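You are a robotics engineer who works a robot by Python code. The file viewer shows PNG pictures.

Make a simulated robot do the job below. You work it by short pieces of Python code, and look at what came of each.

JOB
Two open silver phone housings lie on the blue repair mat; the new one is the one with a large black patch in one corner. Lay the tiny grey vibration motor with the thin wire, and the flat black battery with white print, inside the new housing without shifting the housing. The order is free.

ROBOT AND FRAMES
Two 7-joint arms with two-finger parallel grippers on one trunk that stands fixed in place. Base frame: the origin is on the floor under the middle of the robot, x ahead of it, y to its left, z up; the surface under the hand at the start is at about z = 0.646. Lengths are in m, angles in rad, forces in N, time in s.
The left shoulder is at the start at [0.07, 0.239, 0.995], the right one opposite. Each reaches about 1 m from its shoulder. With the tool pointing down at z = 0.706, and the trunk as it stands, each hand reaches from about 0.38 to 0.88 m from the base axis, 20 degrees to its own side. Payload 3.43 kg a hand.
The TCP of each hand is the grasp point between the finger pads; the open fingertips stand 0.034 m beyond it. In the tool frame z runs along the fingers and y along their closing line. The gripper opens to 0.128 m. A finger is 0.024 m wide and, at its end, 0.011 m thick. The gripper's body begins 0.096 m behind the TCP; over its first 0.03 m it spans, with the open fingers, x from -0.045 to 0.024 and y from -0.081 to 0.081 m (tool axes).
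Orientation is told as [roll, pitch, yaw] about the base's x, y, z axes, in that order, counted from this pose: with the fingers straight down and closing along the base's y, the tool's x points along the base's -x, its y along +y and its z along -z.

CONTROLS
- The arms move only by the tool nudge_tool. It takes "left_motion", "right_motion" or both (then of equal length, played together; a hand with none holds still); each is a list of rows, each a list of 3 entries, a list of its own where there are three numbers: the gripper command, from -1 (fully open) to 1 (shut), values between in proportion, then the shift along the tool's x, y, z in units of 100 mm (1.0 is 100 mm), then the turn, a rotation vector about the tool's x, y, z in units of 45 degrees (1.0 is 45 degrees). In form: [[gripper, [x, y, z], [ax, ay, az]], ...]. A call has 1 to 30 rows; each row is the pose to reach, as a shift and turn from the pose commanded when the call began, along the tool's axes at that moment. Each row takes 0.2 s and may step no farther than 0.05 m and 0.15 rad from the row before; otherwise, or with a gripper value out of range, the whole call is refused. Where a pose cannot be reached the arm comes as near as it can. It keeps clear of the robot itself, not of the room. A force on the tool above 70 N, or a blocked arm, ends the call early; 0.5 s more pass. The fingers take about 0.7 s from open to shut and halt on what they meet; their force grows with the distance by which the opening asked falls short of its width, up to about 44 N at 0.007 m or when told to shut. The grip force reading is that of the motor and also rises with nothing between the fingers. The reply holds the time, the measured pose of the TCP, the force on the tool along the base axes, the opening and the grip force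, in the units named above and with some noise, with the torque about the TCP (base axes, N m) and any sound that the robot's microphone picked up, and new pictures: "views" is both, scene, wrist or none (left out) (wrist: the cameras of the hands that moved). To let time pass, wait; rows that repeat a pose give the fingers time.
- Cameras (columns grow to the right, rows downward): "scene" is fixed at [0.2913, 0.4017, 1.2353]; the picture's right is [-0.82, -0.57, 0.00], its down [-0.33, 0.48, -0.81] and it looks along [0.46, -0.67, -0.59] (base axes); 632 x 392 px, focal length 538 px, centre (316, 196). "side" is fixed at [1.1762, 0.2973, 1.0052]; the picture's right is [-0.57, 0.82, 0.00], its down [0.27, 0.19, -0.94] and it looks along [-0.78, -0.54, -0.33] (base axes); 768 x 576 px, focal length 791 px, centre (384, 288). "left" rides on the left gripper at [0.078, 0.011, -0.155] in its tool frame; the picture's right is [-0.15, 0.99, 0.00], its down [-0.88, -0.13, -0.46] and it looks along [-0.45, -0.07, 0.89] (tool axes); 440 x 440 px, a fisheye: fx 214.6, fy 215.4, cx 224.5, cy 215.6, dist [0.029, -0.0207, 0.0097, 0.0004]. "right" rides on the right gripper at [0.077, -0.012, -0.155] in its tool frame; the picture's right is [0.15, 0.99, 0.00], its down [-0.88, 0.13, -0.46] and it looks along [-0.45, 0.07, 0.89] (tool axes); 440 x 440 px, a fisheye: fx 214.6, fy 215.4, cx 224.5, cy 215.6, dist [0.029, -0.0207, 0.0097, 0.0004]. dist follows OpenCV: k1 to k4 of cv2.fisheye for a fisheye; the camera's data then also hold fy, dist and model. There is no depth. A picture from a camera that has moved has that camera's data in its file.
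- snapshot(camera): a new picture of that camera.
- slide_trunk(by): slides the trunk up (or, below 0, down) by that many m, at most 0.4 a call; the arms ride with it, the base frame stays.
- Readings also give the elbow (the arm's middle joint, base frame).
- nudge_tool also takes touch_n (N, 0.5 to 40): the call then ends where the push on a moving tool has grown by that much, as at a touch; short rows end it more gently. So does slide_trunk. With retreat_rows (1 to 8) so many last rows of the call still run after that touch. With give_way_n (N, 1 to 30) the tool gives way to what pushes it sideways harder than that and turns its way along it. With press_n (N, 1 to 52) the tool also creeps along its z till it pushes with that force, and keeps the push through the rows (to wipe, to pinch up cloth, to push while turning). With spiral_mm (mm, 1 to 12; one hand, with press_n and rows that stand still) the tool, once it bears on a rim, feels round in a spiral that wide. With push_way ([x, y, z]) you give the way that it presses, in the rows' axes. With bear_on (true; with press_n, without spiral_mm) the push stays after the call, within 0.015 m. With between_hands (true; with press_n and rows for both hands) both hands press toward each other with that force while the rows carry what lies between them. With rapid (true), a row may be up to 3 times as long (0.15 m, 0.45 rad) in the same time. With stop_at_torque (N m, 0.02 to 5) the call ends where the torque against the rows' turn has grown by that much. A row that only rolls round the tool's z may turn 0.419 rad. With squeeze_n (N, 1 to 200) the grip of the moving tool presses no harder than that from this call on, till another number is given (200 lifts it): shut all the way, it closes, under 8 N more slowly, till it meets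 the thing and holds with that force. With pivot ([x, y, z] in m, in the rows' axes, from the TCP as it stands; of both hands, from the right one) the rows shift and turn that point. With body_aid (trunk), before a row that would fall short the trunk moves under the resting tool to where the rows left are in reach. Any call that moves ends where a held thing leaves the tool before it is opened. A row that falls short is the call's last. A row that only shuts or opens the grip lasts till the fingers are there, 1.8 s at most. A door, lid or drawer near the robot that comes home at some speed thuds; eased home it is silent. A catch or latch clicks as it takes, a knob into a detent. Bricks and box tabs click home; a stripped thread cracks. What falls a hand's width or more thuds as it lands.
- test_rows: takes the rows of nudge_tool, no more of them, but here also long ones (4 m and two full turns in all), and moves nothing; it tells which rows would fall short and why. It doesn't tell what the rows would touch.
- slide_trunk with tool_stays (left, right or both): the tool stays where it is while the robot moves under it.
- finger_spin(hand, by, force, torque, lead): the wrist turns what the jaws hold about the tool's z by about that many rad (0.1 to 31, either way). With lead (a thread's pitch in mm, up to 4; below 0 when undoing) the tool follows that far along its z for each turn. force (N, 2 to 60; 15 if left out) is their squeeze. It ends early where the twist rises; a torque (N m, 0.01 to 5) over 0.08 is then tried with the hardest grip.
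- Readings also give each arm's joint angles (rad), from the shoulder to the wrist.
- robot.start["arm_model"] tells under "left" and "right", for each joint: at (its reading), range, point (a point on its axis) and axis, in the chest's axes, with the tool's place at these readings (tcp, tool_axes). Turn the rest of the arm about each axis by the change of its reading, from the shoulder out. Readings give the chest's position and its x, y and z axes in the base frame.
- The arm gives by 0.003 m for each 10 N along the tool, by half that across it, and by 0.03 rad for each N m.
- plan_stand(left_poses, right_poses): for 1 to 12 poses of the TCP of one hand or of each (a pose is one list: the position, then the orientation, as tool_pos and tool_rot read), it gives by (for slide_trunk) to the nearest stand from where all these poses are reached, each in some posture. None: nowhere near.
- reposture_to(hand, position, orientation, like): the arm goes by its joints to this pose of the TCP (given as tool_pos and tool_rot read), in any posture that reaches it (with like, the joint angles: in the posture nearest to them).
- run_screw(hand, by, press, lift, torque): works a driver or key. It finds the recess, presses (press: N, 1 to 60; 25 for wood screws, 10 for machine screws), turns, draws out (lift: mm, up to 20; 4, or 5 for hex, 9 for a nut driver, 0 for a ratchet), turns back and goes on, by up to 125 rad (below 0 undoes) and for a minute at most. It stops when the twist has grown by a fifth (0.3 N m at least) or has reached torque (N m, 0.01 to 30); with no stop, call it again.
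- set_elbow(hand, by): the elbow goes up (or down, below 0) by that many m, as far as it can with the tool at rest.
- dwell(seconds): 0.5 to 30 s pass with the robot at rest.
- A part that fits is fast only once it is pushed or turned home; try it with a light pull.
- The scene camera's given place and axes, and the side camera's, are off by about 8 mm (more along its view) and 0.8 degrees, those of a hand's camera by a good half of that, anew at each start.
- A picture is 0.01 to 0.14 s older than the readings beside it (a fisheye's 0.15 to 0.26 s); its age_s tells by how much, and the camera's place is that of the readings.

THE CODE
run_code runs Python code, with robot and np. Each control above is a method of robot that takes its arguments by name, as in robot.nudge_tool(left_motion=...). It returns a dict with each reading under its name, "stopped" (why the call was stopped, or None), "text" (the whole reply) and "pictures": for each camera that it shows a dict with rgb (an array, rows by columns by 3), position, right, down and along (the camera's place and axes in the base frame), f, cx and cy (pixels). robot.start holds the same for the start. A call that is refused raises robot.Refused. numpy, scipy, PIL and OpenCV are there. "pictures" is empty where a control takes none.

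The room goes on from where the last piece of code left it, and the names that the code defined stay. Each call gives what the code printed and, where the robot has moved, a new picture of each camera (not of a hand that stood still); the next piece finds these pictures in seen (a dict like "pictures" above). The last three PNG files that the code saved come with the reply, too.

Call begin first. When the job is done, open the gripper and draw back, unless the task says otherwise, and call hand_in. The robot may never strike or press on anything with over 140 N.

Request:
begin()

```text
The code runs in /workdir/runs/start0.
t: 0.0
left_tool_pos: [0.6855, 0.1324, 0.8562]
left_tool_rot: [0.0, 0.002, 0.0]
left_force: [-0.6, 0.6, 0.6]
left_wrist_torque: [-0.02, -0.04, 0.01]
left_grip_width: 0.1283
left_finger_force: 0.1
left_joint angles: [1.438, 0.367, -1.044, 1.408, 1.347, -2.014, 0.958]
left_elbow: [0.4805, 0.3679, 0.9598]
right_tool_pos: [0.6217, -0.2795, 0.9404]
right_tool_rot: [-0.001, 0.0, 0.001]
right_force: [-0.7, 0.4, -0.6]
right_wrist_torque: [0.03, -0.03, 0.0]
right_grip_width: 0.128
right_finger_force: 0.1
right_joint angles: [1.648, 0.724, -1.175, 1.62, 1.653, -2.012, 0.923]
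right_elbow: [0.4071, -0.5001, 1.0297]
trunk travel left (down, up): [-0.475, 0.465]
chest position: [0.0045, -0.0013, 0.9951]
chest axes: [[1.0, 0.0, -0.0048], [0.0, 1.0, 0.0006], [0.0048, -0.0006, 1.0]]
at 0 s; pictures: scene, right, left, side
```

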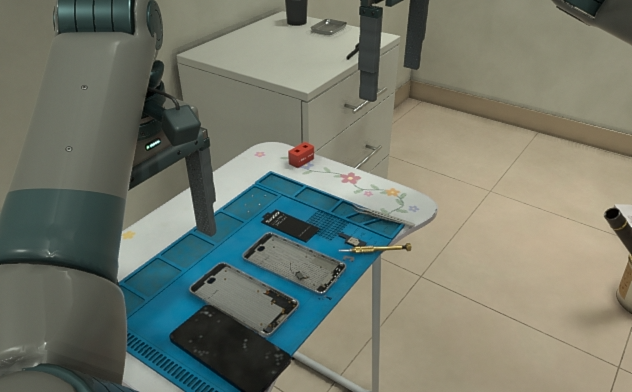

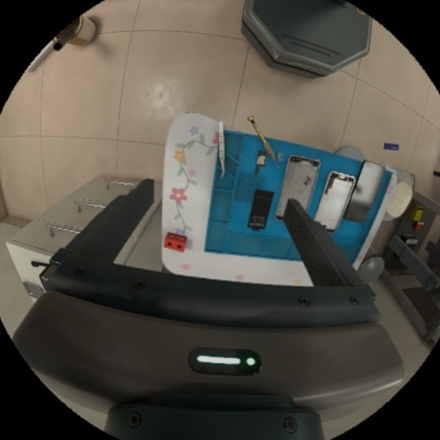

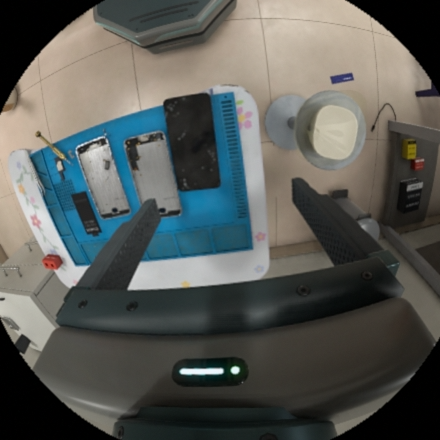

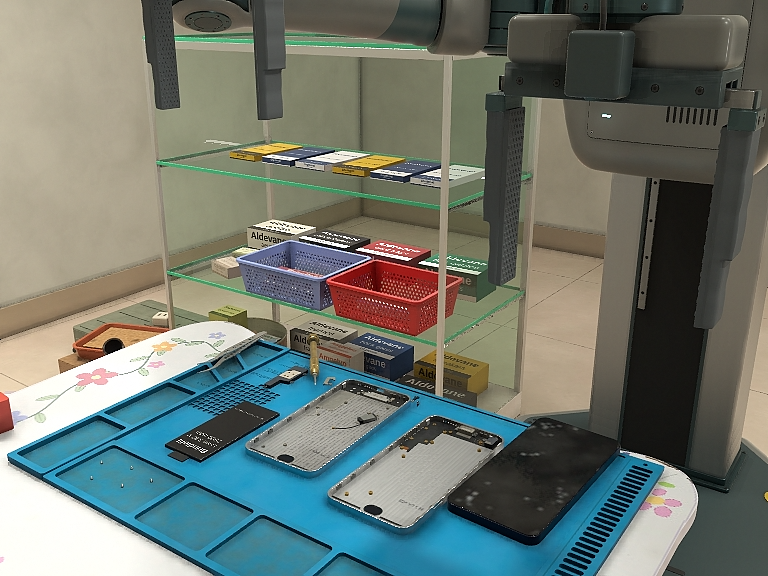

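```python
from PIL import Image
import cv2, os
print(os.getcwd())
print(robot.start.keys())
P=robot.start['pictures']
for k,v in P.items():
    print(k,{a:(b if a!='rgb' else b.shape) for a,b in v.items()})
def crop(p,box,s,name):
    im=Image.fromarray(p['rgb']).crop(box)
    im=im.resize((im.width*s,im.height*s),Image.BICUBIC); im.save(name)
crop(P['side'],(140,320,560,560),3,'a.png')
crop(P['scene'],(160,170,430,380),4,'b.png')
crop(P['left'],(10,80,260,280),4,'c.png')
print(robot.start['arm_model'])
```

```text
/workdir/runs/start0
dict_keys(['stopped', 'text', 't', 'left_tool_pos', 'left_tool_rot', 'left_force', 'left_wrist_torque', 'left_grip_width', 'left_finger_force', 'left_joint angles', 'left_elbow', 'right_tool_pos', 'right_tool_rot', 'right_force', 'right_wrist_torque', 'right_grip_width', 'right_finger_force', 'right_joint angles', 'right_elbow', 'trunk travel left (down, up)', 'chest position', 'chest axes', 'pictures', 'arm_model'])
scene {'position': array([0.2913, 0.4017, 1.2353]), 'right': array([-0.8237, -0.5671,  0.    ]), 'down': array([-0.3328,  0.4834, -0.8097]), 'along': array([ 0.4591, -0.6669, -0.5869]), 'f': 538.5, 'cx': 316.0, 'cy': 196.0, 'age_s': 0.029, 'rgb': (392, 632, 3)}
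right {'position': array([ 0.5449, -0.2908,  1.0965]), 'right': array([-0.1469,  0.9891,  0.0012]), 'down': array([0.881 , 0.1303, 0.455 ]), 'along': array([ 0.4498,  0.0679, -0.8905]), 'f': 214.6, 'cx': 224.5, 'cy': 215.6, 'fy': 215.4, 'dist': array([ 0.029 , -0.0207,  0.0097,  0.0004]), 'model': 'fisheye', 'age_s': 0.181, 'rgb': (440, 440, 3)}
left {'position': array([0.6064, 0.1438, 1.0115]), 'right': array([ 1.460e-01,  9.893e-01, -1.000e-04]), 'down': array([ 0.8808, -0.1298,  0.4553]), 'along': array([ 0.4504, -0.0666, -0.8903]), 'f': 214.6, 'cx': 224.5, 'cy': 215.6, 'fy': 215.4, 'dist': array([ 0.029 , -0.0207,  0.0097,  0.0004]), 'model': 'fisheye', 'age_s': 0.195, 'rgb': (440, 440, 3)}
side {'position': array([1.1762, 0.2973, 1.0052]), 'right': array([-0.5704,  0.8214,  0.    ]), 'down': array([ 0.2714,  0.1885, -0.9438]), 'along': array([-0.7752, -0.5384, -0.3304]), 'f': 791.3, 'cx': 384.0, 'cy': 288.0, 'age_s': 0.023, 'rgb': (576, 768, 3)}
{'left': {'at': [1.43745, 0.36582, -1.04423, 1.40883, 1.34809, -2.01446, 0.95819], 'range': [[-1.15192, 2.96706], [-0.40143, 2.56563], [-2.56563, 2.56563], [0.03491, 2.51327], [-2.86234, 2.86234], [-2.00713, 2.00713], [-3.00197, 3.00197]], 'point': [[0.0652, 0.1639, 0.0006], [0.0652, 0.2401, 0.0005], [0.1842, 0.286, -0.0149], [0.4741, 0.367, -0.0358], [0.5575, 0.3032, 0.0046], [0.6755, 0.1341, 0.104], [0.676, 0.1341, 0.049]], 'axis': [[0.0, -1.0, 0.0006], [0.1282, 0.0006, 0.9918], [-0.9261, -0.3577, 0.1199], [0.0676, -0.4699, -0.8801], [-0.5157, 0.7387, -0.434], [-0.8181, -0.5751, -0.0067], [-0.0086, 0.0005, 1.0]], 'slides': [False, False, False, False, False, False, False], 'tcp': [0.6776, 0.134, -0.132], 'tool_axes': [[-1.0, -0.0002, -0.0086], [-0.0001, 1.0, -0.0005], [0.0086, -0.0005, -1.0]]}, 'right': {'at': [1.64689, 0.72484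, -1.17373, 1.61932, 1.65318, -2.01184, 0.92328], 'range': [[-1.15192, 2.96706], [-0.40143, 2.56563], [-2.56563, 2.56563], [0.03491, 2.51327], [-2.86234, 2.86234], [-2.00713, 2.00713], [-3.00197, 3.00197]], 'point': [[0.0652, -0.1627, 0.0008], [0.0652, -0.2388, 0.0008], [0.1611, -0.324, 0.0087], [0.4037, -0.5003, 0.0411], [0.4873, -0.4431, 0.0902], [0.6112, -0.2778, 0.1888], [0.6117, -0.2779, 0.1338]], 'axis': [[0.0, -1.0, 0.0006], [0.0808, -0.0006, -0.9967], [0.7461, -0.663, 0.0609], [-0.33, -0.2889, 0.8987], [0.5414, 0.722, 0.4309], [0.7979, -0.6028, 0.0076], [0.0088, -0.0011, -1.0]], 'slides': [False, False, False, False, False, False, False], 'tcp': [0.6132, -0.2781, -0.0472], 'tool_axes': [[-1.0, -0.0005, -0.0088], [-0.0005, 1.0, -0.0011], [0.0088, -0.0011, -1.0]]}}
at 0 s; pictures: a.png, b.png, c.png
```

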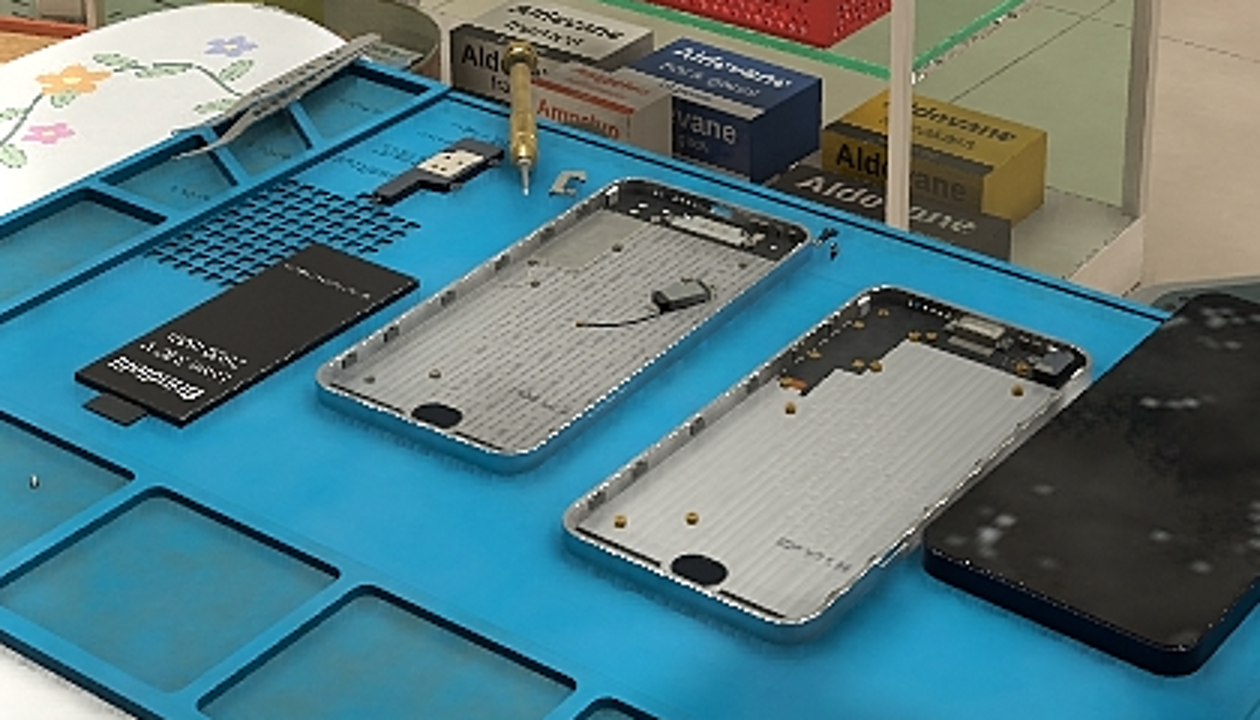

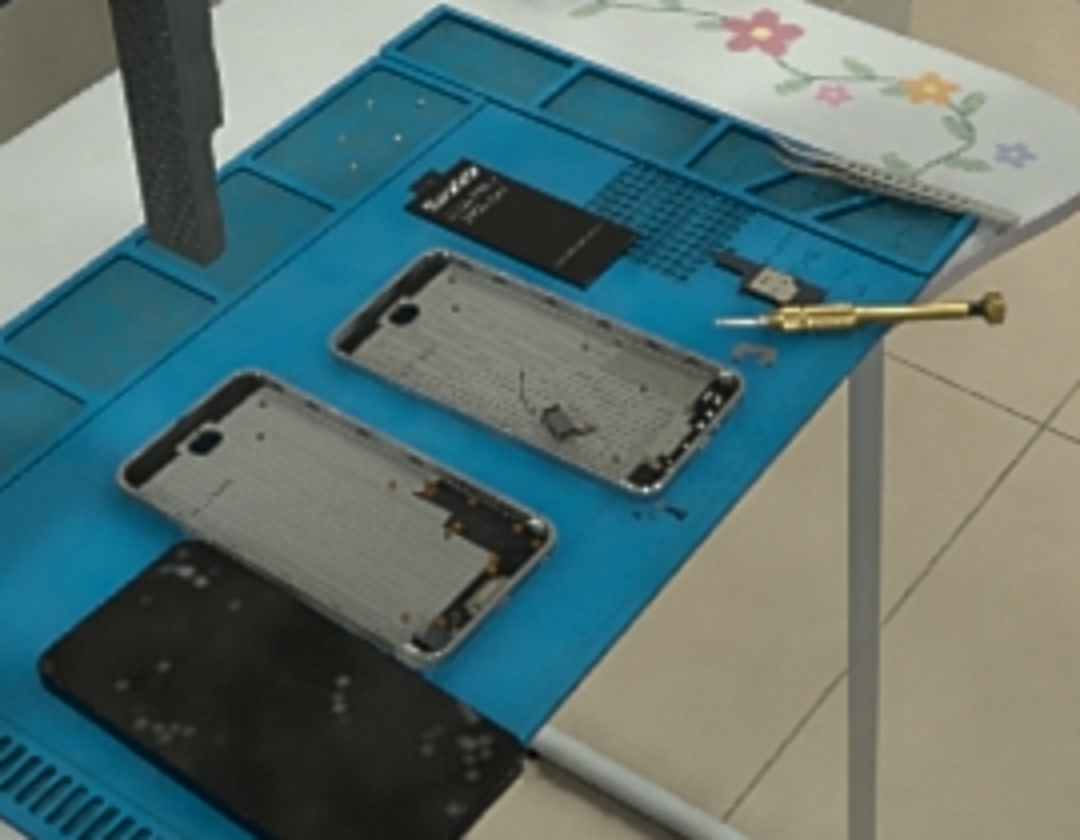

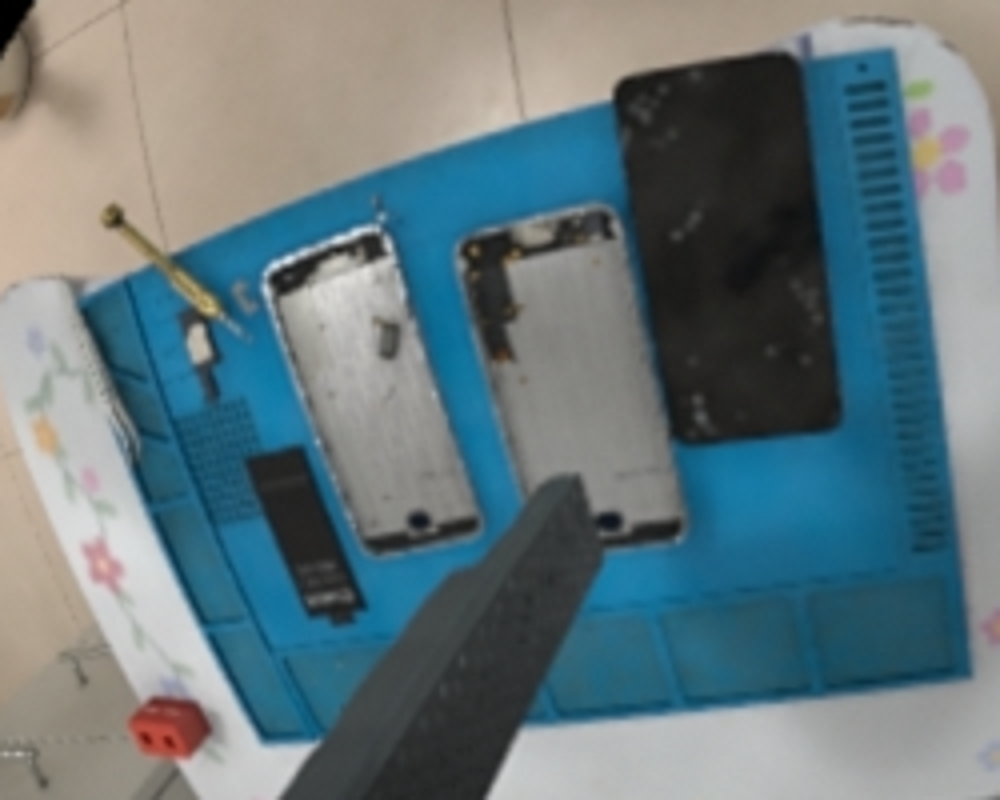

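```python
from scipy.spatial.transform import Rotation as Rot
from PIL import ImageDraw
def proj(p,X):
    X=np.asarray(X,float); d=X-p['position']
    x=d@p['right']; y=d@p['down']; z=d@p['along']
    if p.get('model')=='fisheye':
        r=np.hypot(x,y); th=np.arctan2(r,z); k=p['dist']
        td=th*(1+k[0]*th**2+k[1]*th**4+k[2]*th**6+k[3]*th**8)
        s=td/np.maximum(r,1e-12)
        return np.stack([p['cx']+p['f']*x*s,p['cy']+p['fy']*y*s],-1)
    return np.stack([p['cx']+p['f']*x/z,p['cy']+p['f']*y/z],-1)
def ray(p,uv):
    u,v=uv
    if p.get('model')=='fisheye':
        a=(u-p['cx'])/p['f']; b=(v-p['cy'])/p['fy']; td=np.hypot(a,b); th=td; k=p['dist']
        for _ in range(20):
            th=td/(1+k[0]*th**2+k[1]*th**4+k[2]*th**6+k[3]*th**8)
        s=np.sin(th)/max(td,1e-12)
        d=a*s*p['right']+b*s*p['down']+np.cos(th)*p['along']
    else:
        d=(u-p['cx'])/p['f']*p['right']+(v-p['cy'])/p['f']*p['down']+p['along']
    return d/np.linalg.norm(d)
def onz(p,uv,z):
    d=ray(p,uv); return p['position']+d*(z-p['position'][2])/d[2]
def ortho(p,xr,yr,z,res=0.0003,grid=0.01,name=None):
    # picture: up = +x, left = +y
    xs=np.arange(xr[1],xr[0],-res); ys=np.arange(yr[1],yr[0],-res)
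    Y,X=np.meshgrid(ys,xs); uv=proj(p,np.stack([X,Y,np.full_like(X,z)],-1)).astype(np.float32)
    im=cv2.remap(p['rgb'],uv[...,0],uv[...,1],cv2.INTER_CUBIC)
    im=Image.fromarray(im); d=ImageDraw.Draw(im,'RGBA')
    if grid:
        for x in np.arange(np.ceil(xr[0]/grid)*grid,xr[1],grid):
            r=(xr[1]-x)/res; d.line([(0,r),(im.width,r)],fill=(255,255,0,50)); d.text((0,r),'%.3f'%x,fill=(255,0,0,255))
        for y in np.arange(np.ceil(yr[0]/grid)*grid,yr[1],grid):
            c=(yr[1]-y)/res; d.line([(c,0),(c,im.height)],fill=(255,255,0,50)); d.text((c,0),'%.3f'%y,fill=(255,0,0,255))
    if name: im.save(name)
    return im
for k,n in (('side','a'),('left','b'),('right','c')):
    ortho(P[k],(0.5,0.8),(-0.25,0.15),0.648,0.0004,0.02,n+'.png')
```

```text
at 0 s; pictures: a.png, b.png, c.png
```

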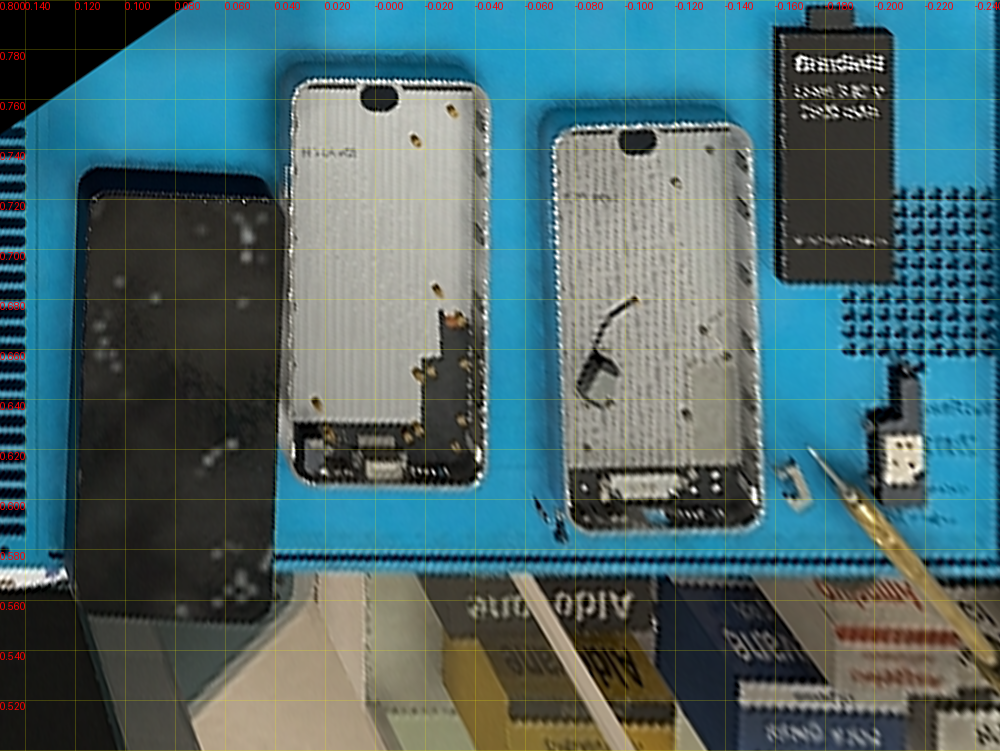

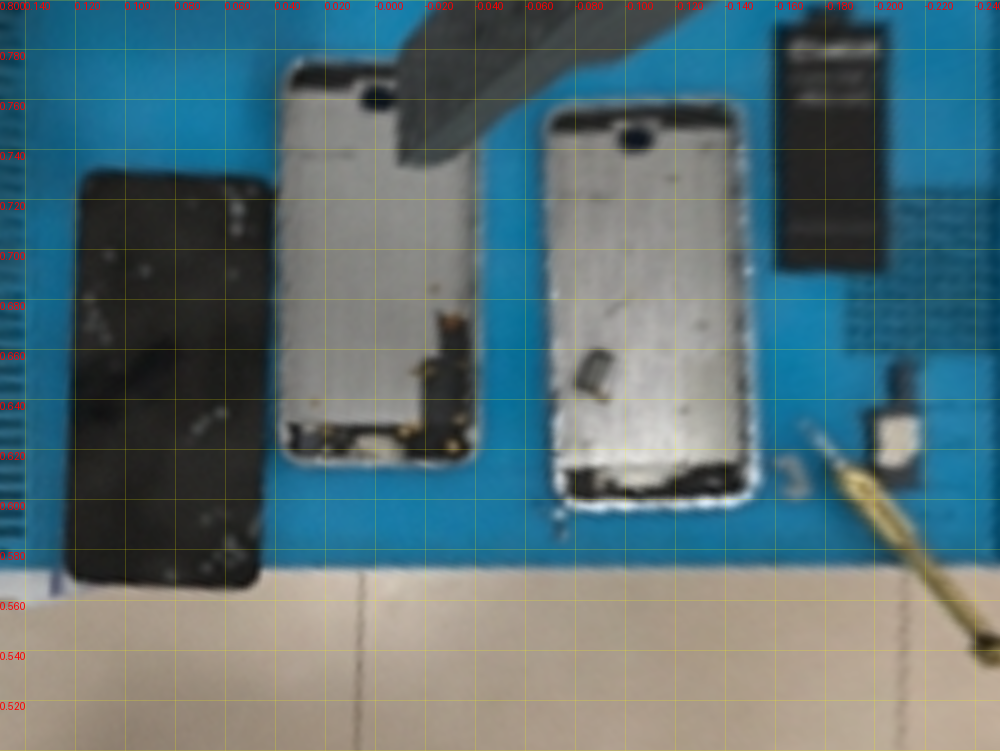

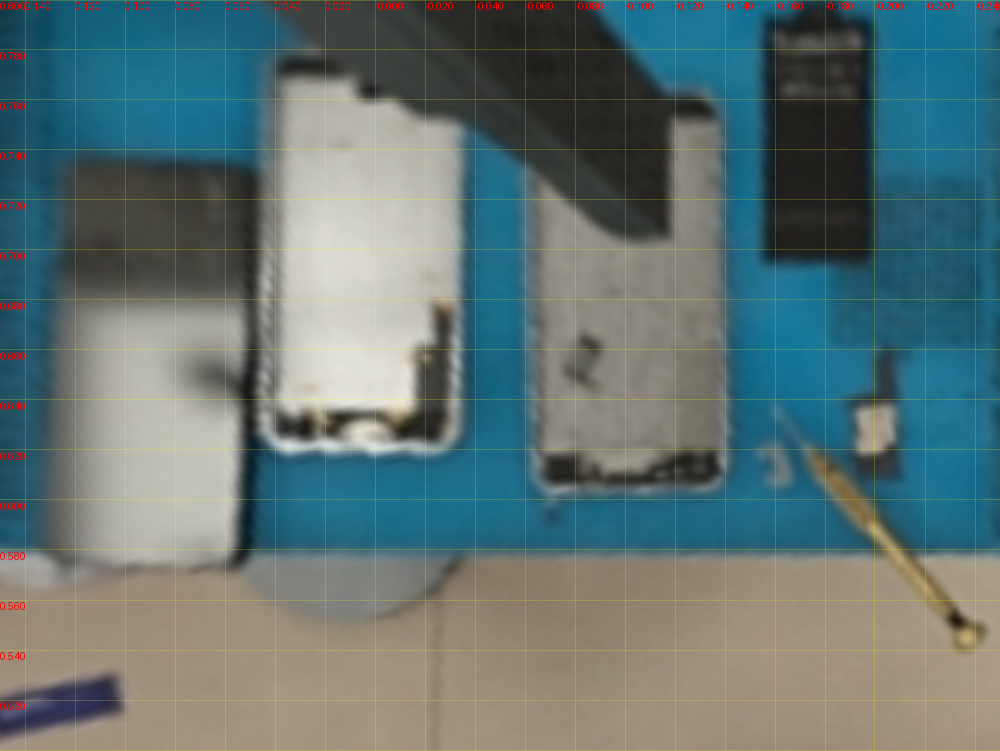

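```python
R0=np.diag([-1.,1,-1])
def Rm(rpy): return Rot.from_euler('xyz',rpy).as_matrix()@R0
S={'last':robot.start}
CMD={h:[np.array(robot.start[h+'_tool_pos'],float),Rm(robot.start[h+'_tool_rot']),-1.0] for h in('left','right')}
def gw(w): return float(np.clip(1-2*w/0.128,-1,1))
def mkrows(h,pos,rpy=None,g=None,step=0.03,astep=0.12,hold=0,n=None):
    p0,Ra,g0=CMD[h]
    Rb=Ra if rpy is None else Rm(rpy)
    if g is None: g=g0
    d=Ra.T@(np.array(pos,float)-p0); rv=Rot.from_matrix(Ra.T@Rb).as_rotvec()
    if n is None: n=int(max(1,np.ceil(np.linalg.norm(d)/step),np.ceil(np.linalg.norm(rv)/astep)))
    rows=[[g,(d*i/n/0.1).tolist(),(rv*i/n/(np.pi/4)).tolist()] for i in range(1,n+1)]
    rows+= [rows[-1]]*hold
    return rows,Rb,g
def show(r,h):
    print('t',r['t'],h,'pos',r[h+'_tool_pos'],'rot',r[h+'_tool_rot'],'F',r[h+'_force'],'T',r[h+'_wrist_torque'],'w',r[h+'_grip_width'],'gf',r[h+'_finger_force'],'stop',r['stopped'])
def go(h,pos=None,rpy=None,g=None,step=0.03,astep=0.12,hold=0,n=None,views='none',quiet=False,**kw):
    if pos is None: pos=CMD[h][0].copy()
    rows,Rb,g=mkrows(h,pos,rpy,g,step,astep,hold,n)
    r=robot.nudge_tool(**{h+'_motion':rows},views=views,**kw)
    S['last']=r
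    if r['stopped']:
        CMD[h]=[np.array(r[h+'_tool_pos'],float),Rb,g]
    else: CMD[h]=[np.array(pos,float),Rb,g]
    if not quiet: show(r,h)
    return r
for tp in ([0.68,-0.12,0.78],[0.65,-0.088,0.68],[0.74,-0.18,0.68],[0.7,0.01,0.68],[0.7,0.01,0.76]):
    rows,_,_=mkrows('right',tp,[0,0,0])
    print(tp,robot.test_rows(right_motion=rows)['text'])
print(robot.plan_stand(right_poses=[[0.68,-0.12,0.78,0,0,0],[0.65,-0.088,0.68,0,0,0],[0.74,-0.18,0.68,0,0,0],[0.7,0.01,0.68,0,0,0]])['text'])
```

```text
[0.68, -0.12, 0.78] every row is in reach
[0.65, -0.088, 0.68] every row is in reach
[0.74, -0.18, 0.68] every row is in reach
[0.7, 0.01, 0.68] every row is in reach
[0.7, 0.01, 0.76] every row is in reach
by: -0.1
at 0 s; pictures: scene, side
```

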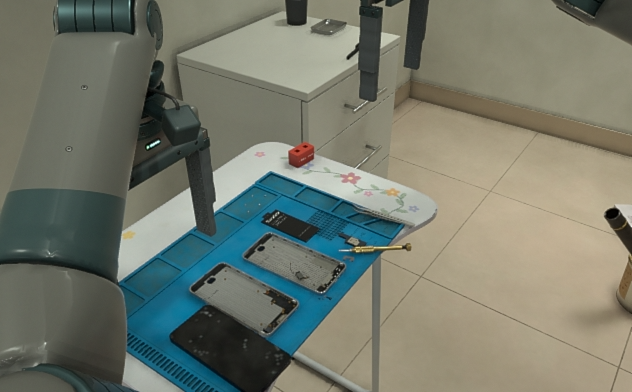

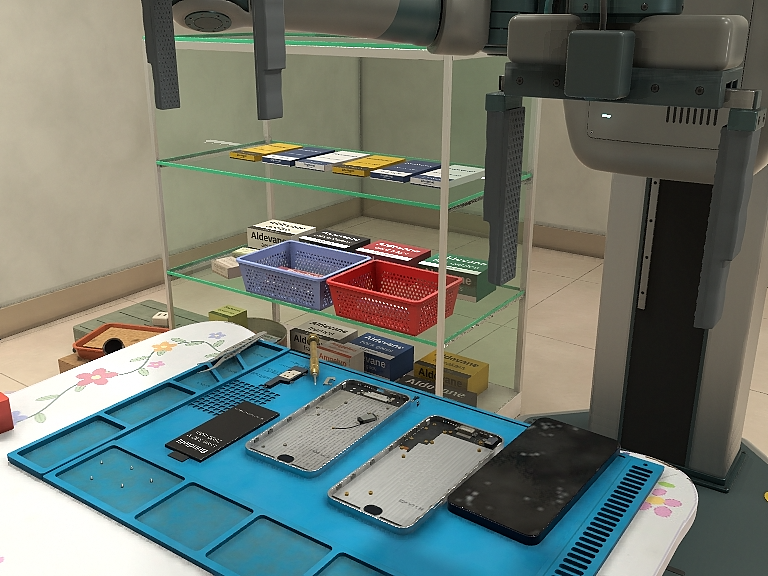

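```python
r=go('left',[0.66,0.29,0.856],[0,0,0])
r=go('right',[0.68,-0.11,0.76],[0,0,0],hold=2)
print(r['right_joint angles'],r['right_elbow'],r['chest position'])
def snap(c):
    return robot.snapshot(camera=c)['pictures'][c]
pr=snap('right')
ortho(pr,(0.58,0.82),(-0.23,0.07),0.648,0.0003,0.02,'a.png')
```

```text
t 2.5 left pos [0.6601, 0.2921, 0.8553] rot [0.002, 0.002, 0.0] F [-0.6, 0.2, -0.2] T [-0.02, -0.01, 0.0] w 0.1283 gf 0.0 stop None
t 5.6 right pos [0.6801, -0.1094, 0.7625] rot [-0.001, 0.002, 0.001] F [-0.8, 0.0, 0.5] T [0.0, 0.04, -0.02] w 0.128 gf 0.0 stop None
[1.578, 0.415, -1.562, 1.447, 1.574, -1.581, 1.031] [0.4736, -0.3832, 0.9984] [0.0044, 0.0007, 0.9934]
at 6 s; pictures: scene, right, left, side, a.png
```

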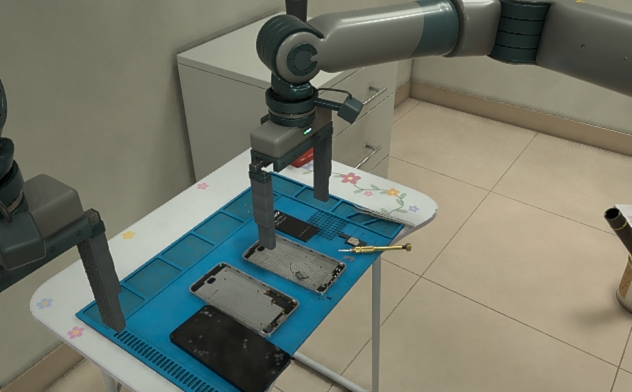

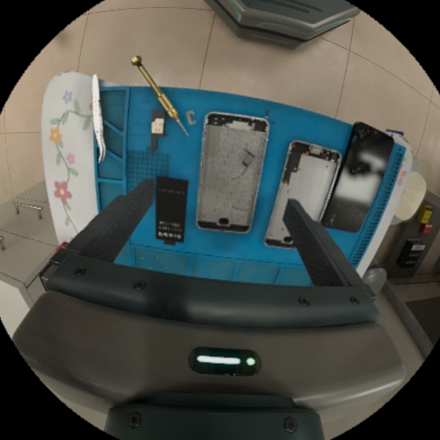

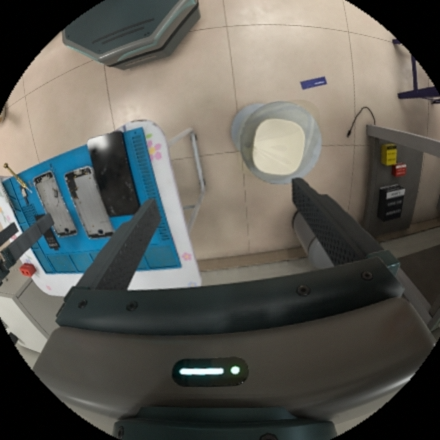

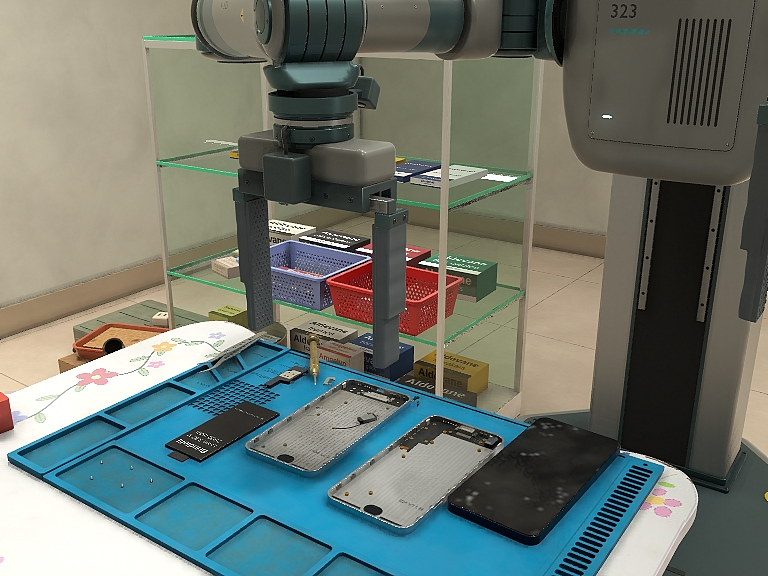

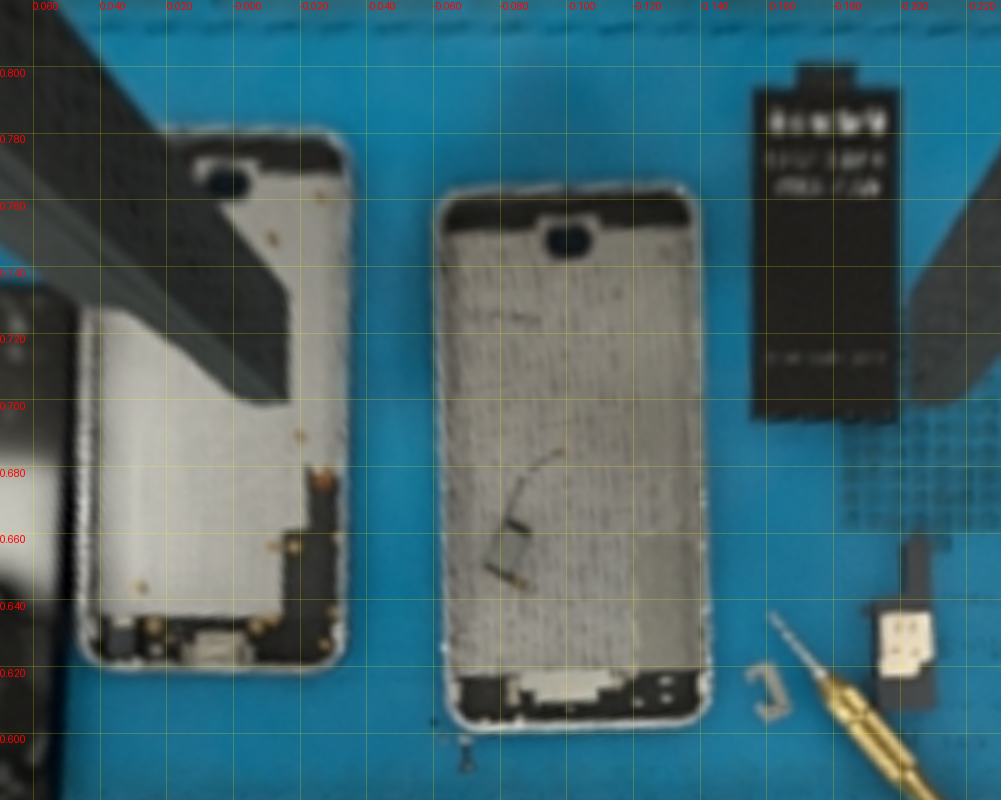

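```python
def snapavg(c,n=4,h='right'):
    rs=[robot.snapshot(camera=c) for _ in range(n)]
    ps=[r['pictures'][c] for r in rs]
    p=dict(ps[-1]); p['rgb']=np.clip(np.mean([q['rgb'].astype(float) for q in ps],0)+.5,0,255).astype(np.uint8)
    for k in('position','right','down','along'): p[k]=np.mean([q[k] for q in ps],0)
    p['reply']={k:v for k,v in rs[-1].items() if k!='pictures'}
    return p
V=[]
p=snapavg('right'); print(p['reply']); V.append(p)
poses=[([0.70,-0.09,0.72],[0,0,0]),([0.72,0.0,0.72],[0,0,0]),([0.72,-0.03,0.74],[0,0,0.7]),([0.70,-0.08,0.74],[0,0,1.4]),([0.70,-0.10,0.74],[0,0,-0.7]),([0.76,-0.17,0.72],[0,0,0])]
for pos,rpy in poses:
    rows,_,_=mkrows('right',pos,rpy)
    t=robot.test_rows(right_motion=rows)['text']
    if 'every row' not in t: print(pos,rpy,t); continue
    r=go('right',pos,rpy,hold=3)
    p=snapavg('right'); p['tool']=(r['right_tool_pos'],r['right_tool_rot']); V.append(p)
    p['side']=snapavg('side',2)
ims=[ortho(p,(0.58,0.82),(-0.23,0.07),0.648,0.0006,0.02) for p in V]
W=Image.new('RGB',(1500,1200))
for i,im in enumerate(ims): W.paste(im,(500*(i%3),400*(i//3)))
W.save('a.png')
```

```text
{'stopped': None, 'text': 'taken', 'taken': ''}
t 6.7 right pos [0.7, -0.0893, 0.7212] rot [-0.001, 0.002, 0.0] F [-0.7, 0.6, -0.4] T [-0.01, -0.02, 0.0] w 0.128 gf 0.1 stop None
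t 8.3 right pos [0.7195, 0.0018, 0.7205] rot [-0.003, 0.0, 0.0] F [0.3, 0.3, -0.2] T [-0.01, 0.01, 0.0] w 0.128 gf 0.1 stop None
t 10.2 right pos [0.7194, -0.0292, 0.7424] rot [-0.001, 0.003, 0.701] F [1.1, -0.6, 0.5] T [0.0, 0.0, -0.02] w 0.128 gf 0.0 stop None
t 12.1 right pos [0.6989, -0.0796, 0.7414] rot [-0.002, 0.001, 1.4] F [0.9, 0.5, 0.3] T [-0.02, 0.03, 0.01] w 0.128 gf 0.0 stop None
t 16.5 right pos [0.6996, -0.0992, 0.7419] rot [0.001, -0.003, -0.698] F [0.1, 0.0, -0.5] T [0.0, -0.01, -0.01] w 0.128 gf 0.1 stop None
t 18.4 right pos [0.7599, -0.1686, 0.7214] rot [0.0, 0.001, 0.003] F [0.1, 0.8, -0.3] T [-0.01, 0.02, -0.01] w 0.128 gf 0.1 stop None
at 18 s; pictures: scene, right, side, a.png
```

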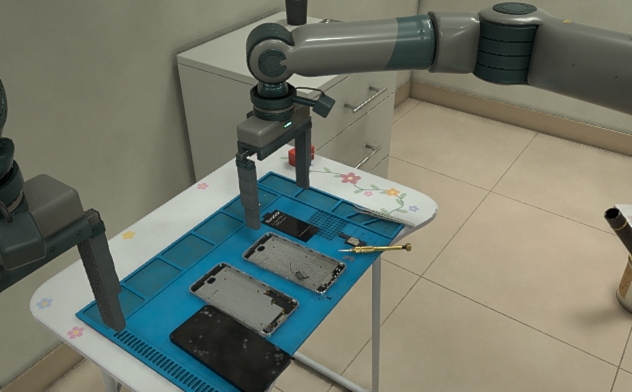

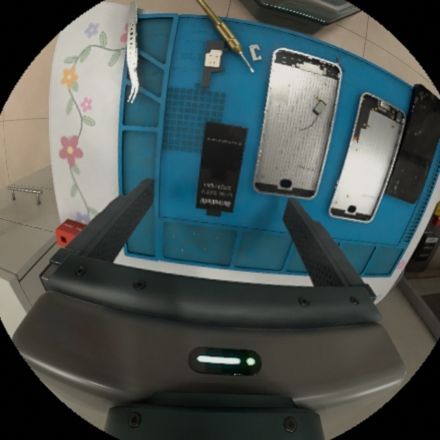

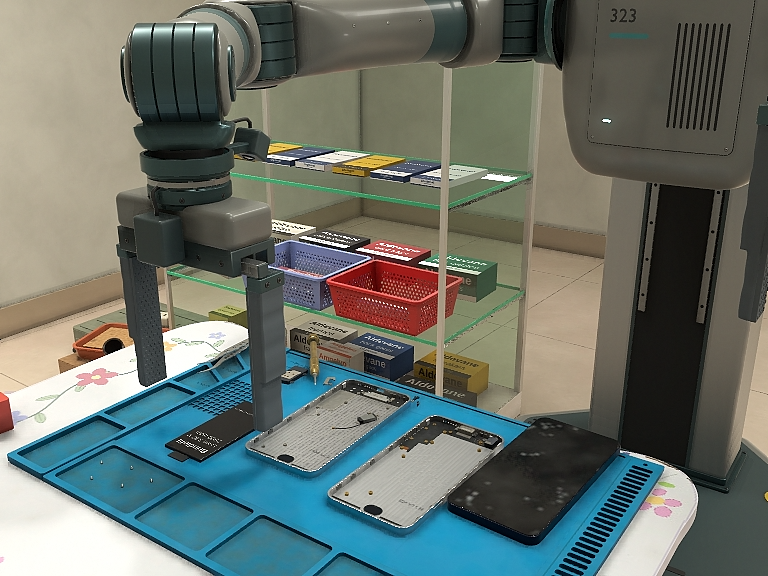

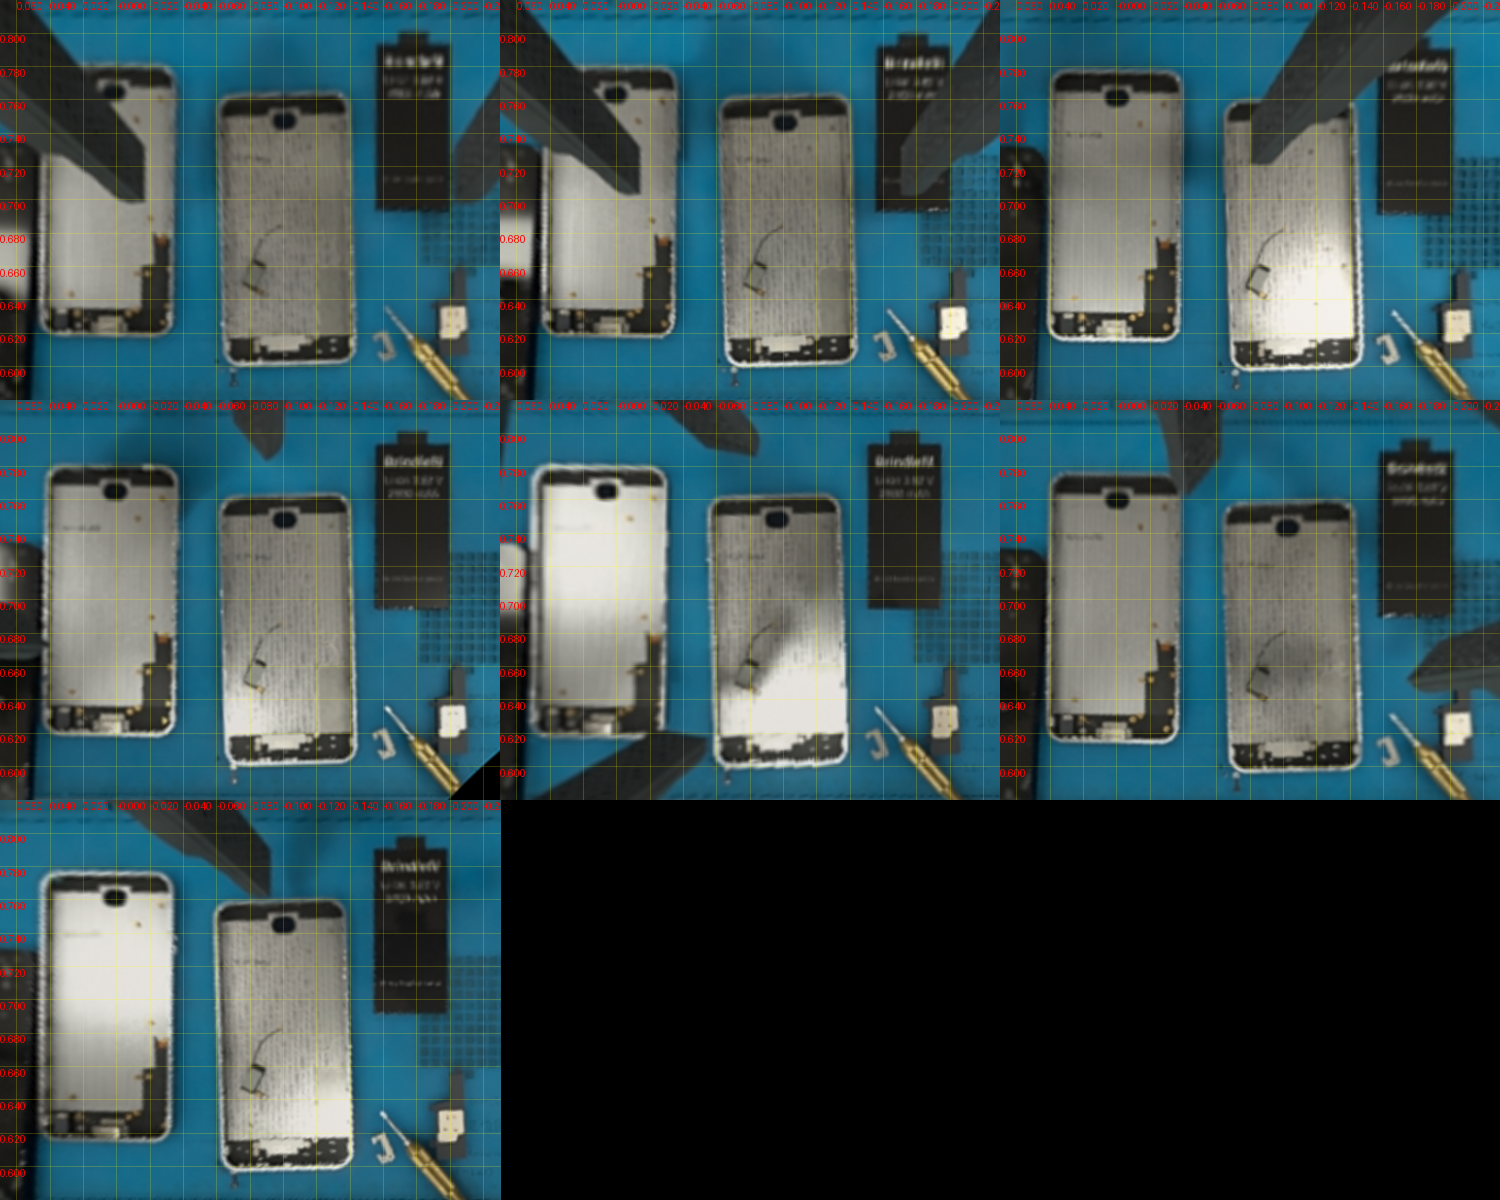

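```python
from scipy.optimize import least_squares
def patch(p,c,half,z,res=0.0003):
    n=int(round(half/res)); a=np.arange(n,-n-1,-1)*res
    Y,X=np.meshgrid(c[1]+a,c[0]+a); uv=proj(p,np.stack([X,Y,np.full_like(X,z)],-1)).astype(np.float32)
    return cv2.remap(p['rgb'].astype(np.float32),uv[...,0],uv[...,1],cv2.INTER_CUBIC)
def match(pa,pb,c,z,half=0.008,srch=0.009,res=0.0003):
    T=patch(pa,c,half,z,res); I=patch(pb,c,half+srch,z,res)
    m=cv2.matchTemplate(I,T,cv2.TM_CCOEFF_NORMED); _,s,_,(j,i)=cv2.minMaxLoc(m)
    if not(0<i<m.shape[0]-1 and 0<j<m.shape[1]-1): return None,0
    di=(m[i-1,j]-m[i+1,j])/2/(m[i-1,j]-2*m[i,j]+m[i+1,j]); dj=(m[i,j-1]-m[i,j+1])/2/(m[i,j-1]-2*m[i,j]+m[i,j+1])
    o=(m.shape[0]-1)/2
    X=np.array([c[0]-(i+di-o)*res,c[1]-(j+dj-o)*res,z])
    return proj(pb,X),s
F={'holeN':(0.765,0.001),'holeO':(0.748,-0.101),'tab':(0.798,-0.178),'b1':(0.694,-0.156),'b3':(0.793,-0.156),'b4':(0.793,-0.2),'spk':(0.627,-0.201),'brk':(0.612,-0.161),'pt1':(0.66,-0.017),'pt2':(0.636,-0.015),'pt3':(0.677,-0.026),'mot':(0.654,-0.083),'s1':(0.747,-0.013),'s2':(0.644,0.027),'text':(0.772,-0.178),'oc':(0.617,-0.10),'grid':(0.662,-0.186)}
ref=V[3]
obs=[]
for fi,(k,c) in enumerate(F.items()):
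    line=k
    for vi,p in enumerate(V):
        uv,s=match(ref,p,c,0.648)
        line+=' %.2f'%s
        if s>0.85: obs.append((fi,vi,uv))
    print(line)
def corr(p,x):
    q=dict(p); A=np.stack([p['right'],p['down'],p['along']],1)
    q['position']=p['position']+A@x[:3]; B=A@Rot.from_rotvec(x[3:6]).as_matrix()
    q['right'],q['down'],q['along']=B[:,0],B[:,1],B[:,2]
    return q
X0=np.array([[*c,0.648] for c in F.values()])
def res_(x):
    X=x[6:6+X0.size].reshape(-1,3); D=x[6+X0.size:].reshape(-1,6)
    Q=[corr(corr(p,x[:6]),D[i]) for i,p in enumerate(V)]
    r=[(proj(Q[vi],X[fi])-uv)/0.25 for fi,vi,uv in obs]
    return np.concatenate(r+[x[:3]/0.003,x[3:6]/0.006,(D[:,:3]/0.0002).ravel(),(D[:,3:]/0.0007).ravel(),(X[:,2]-0.648)/0.01])
sol=least_squares(res_,np.r_[np.zeros(6),X0.ravel(),np.zeros(6*len(V))],loss='soft_l1',x_scale=0.001)
cov=np.linalg.inv(sol.jac.T@sol.jac); sd=np.sqrt(np.diag(cov))
print(sol.x[:6].round(4),sd[:6].round(4),np.sqrt(np.mean(sol.fun[:2*len(obs)]**2))*.25)
XF=sol.x[6:6+X0.size].reshape(-1,3)
for k,X,s in zip(F,XF,sd[6:].reshape(-1,3)): print(k,X.round(4),s.round(4))
CR=sol.x[:6].copy()
```

```text
holeN 0.74 0.90 0.99 1.00 0.99 0.99 0.99
holeO 0.98 0.99 0.50 1.00 0.99 0.99 0.99
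tab 0.99 0.99 0.63 1.00 1.00 1.00 1.00
b1 0.98 0.97 0.99 1.00 0.98 0.91 0.98
b3 0.99 0.99 0.36 1.00 0.99 0.99 0.99
b4 0.99 0.91 0.99 1.00 0.99 0.99 0.99
spk 0.98 0.99 0.98 1.00 0.96 0.98 0.98
brk 0.90 0.96 0.99 1.00 0.96 0.98 0.98
pt1 0.98 0.99 0.99 1.00 0.98 0.99 0.97
pt2 0.99 0.99 0.99 1.00 0.99 1.00 0.99
pt3 0.97 0.98 0.95 1.00 0.96 0.97 0.90
mot 0.82 0.90 0.77 1.00 0.79 0.94 0.80
s1 0.00 0.00 0.48 1.00 0.97 0.88 0.89
s2 0.87 0.85 0.88 1.00 0.97 0.97 0.93
text 0.85 0.90 0.93 1.00 0.96 0.94 0.90
oc 0.93 0.95 0.93 1.00 0.94 0.95 0.95
grid 0.94 0.95 0.97 1.00 0.96 0.65 0.96
[ 0.003   0.0001  0.0024  0.0066  0.0036 -0.0013] [0.0005 0.0011 0.002  0.0021 0.002  0.0033] 0.16021635417470037
holeN [0.7599 0.0033 0.6481] [0.0006 0.0005 0.0022]
holeO [ 0.7435 -0.0977  0.6486] [0.0004 0.0003 0.0022]
tab [ 0.7929 -0.1734  0.6487] [0.0007 0.0005 0.0023]
b1 [ 0.6908 -0.1526  0.6481] [0.0004 0.0003 0.0022]
b3 [ 0.7875 -0.1515  0.6497] [0.0006 0.0004 0.0022]
b4 [ 0.7874 -0.1942  0.6505] [0.0007 0.0005 0.0022]
spk [ 0.6248 -0.1959  0.6517] [0.0005 0.0005 0.0022]
brk [ 0.6097 -0.1572  0.6504] [0.0004 0.0004 0.0022]
pt1 [ 0.6562 -0.0149  0.6486] [0.0004 0.0004 0.0022]
pt2 [ 0.6327 -0.013   0.6492] [0.0004 0.0004 0.0022]
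pt3 [ 0.6732 -0.024   0.6503] [0.0004 0.0003 0.0022]
mot [ 0.6507 -0.0803  0.6501] [0.0003 0.0003 0.0026]
s1 [ 0.7423 -0.0106  0.6478] [0.0005 0.0005 0.0022]
s2 [0.6404 0.0286 0.649 ] [0.0005 0.0005 0.0022]
text [ 0.7663 -0.1726  0.6513] [0.0005 0.0004 0.0022]
oc [ 0.6144 -0.0971  0.6506] [0.0004 0.0004 0.0022]
grid [ 0.659  -0.1821  0.649 ] [0.0004 0.0004 0.0022]
at 18 s; pictures: none, as the robot has not moved
```

```python
D=sol.x[6+X0.size:].reshape(-1,6)
VC=[corr(corr(p,CR),D[i]) for i,p in enumerate(V)]
def merged(ps,xr,yr,z,res,grid,name):
    ims=[np.array(ortho(p,xr,yr,z,res,0)).astype(float) for p in ps]
    im=np.mean(ims,0); bl=cv2.GaussianBlur(im,(0,0),0.0009/res); im=np.clip(im+1.2*(im-bl),0,255).astype(np.uint8)
    im=Image.fromarray(im); d=ImageDraw.Draw(im,'RGBA')
    for x in np.arange(np.ceil(xr[0]/grid)*grid,xr[1],grid):
        r=(xr[1]-x)/res; d.line([(0,r),(im.width,r)],fill=(255,255,0,60)); d.text((0,r),'%.3f'%x,fill=(255,0,0,255))
    for y in np.arange(np.ceil(yr[0]/grid)*grid,yr[1],grid):
        c=(yr[1]-y)/res; d.line([(c,0),(c,im.height)],fill=(255,255,0,60)); d.text((c,0),'%.3f'%y,fill=(255,0,0,255))
    im.save(name); return im
merged([VC[i] for i in(0,1,3,5,6)],(0.62,0.70),(-0.12,-0.05),0.651,0.0001,0.005,'a.png')
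merged([VC[i] for i in(2,3,5)],(0.605,0.79),(-0.045,0.055),0.649,0.00018,0.01,'b.png')
side0=snapavg('side',6)
im=Image.fromarray(side0['rgb']).crop((320,390,400,445)).resize((1120,770),Image.LANCZOS); im.save('c.png')
```

```text
at 18 s; pictures: a.png, b.png, c.png
```

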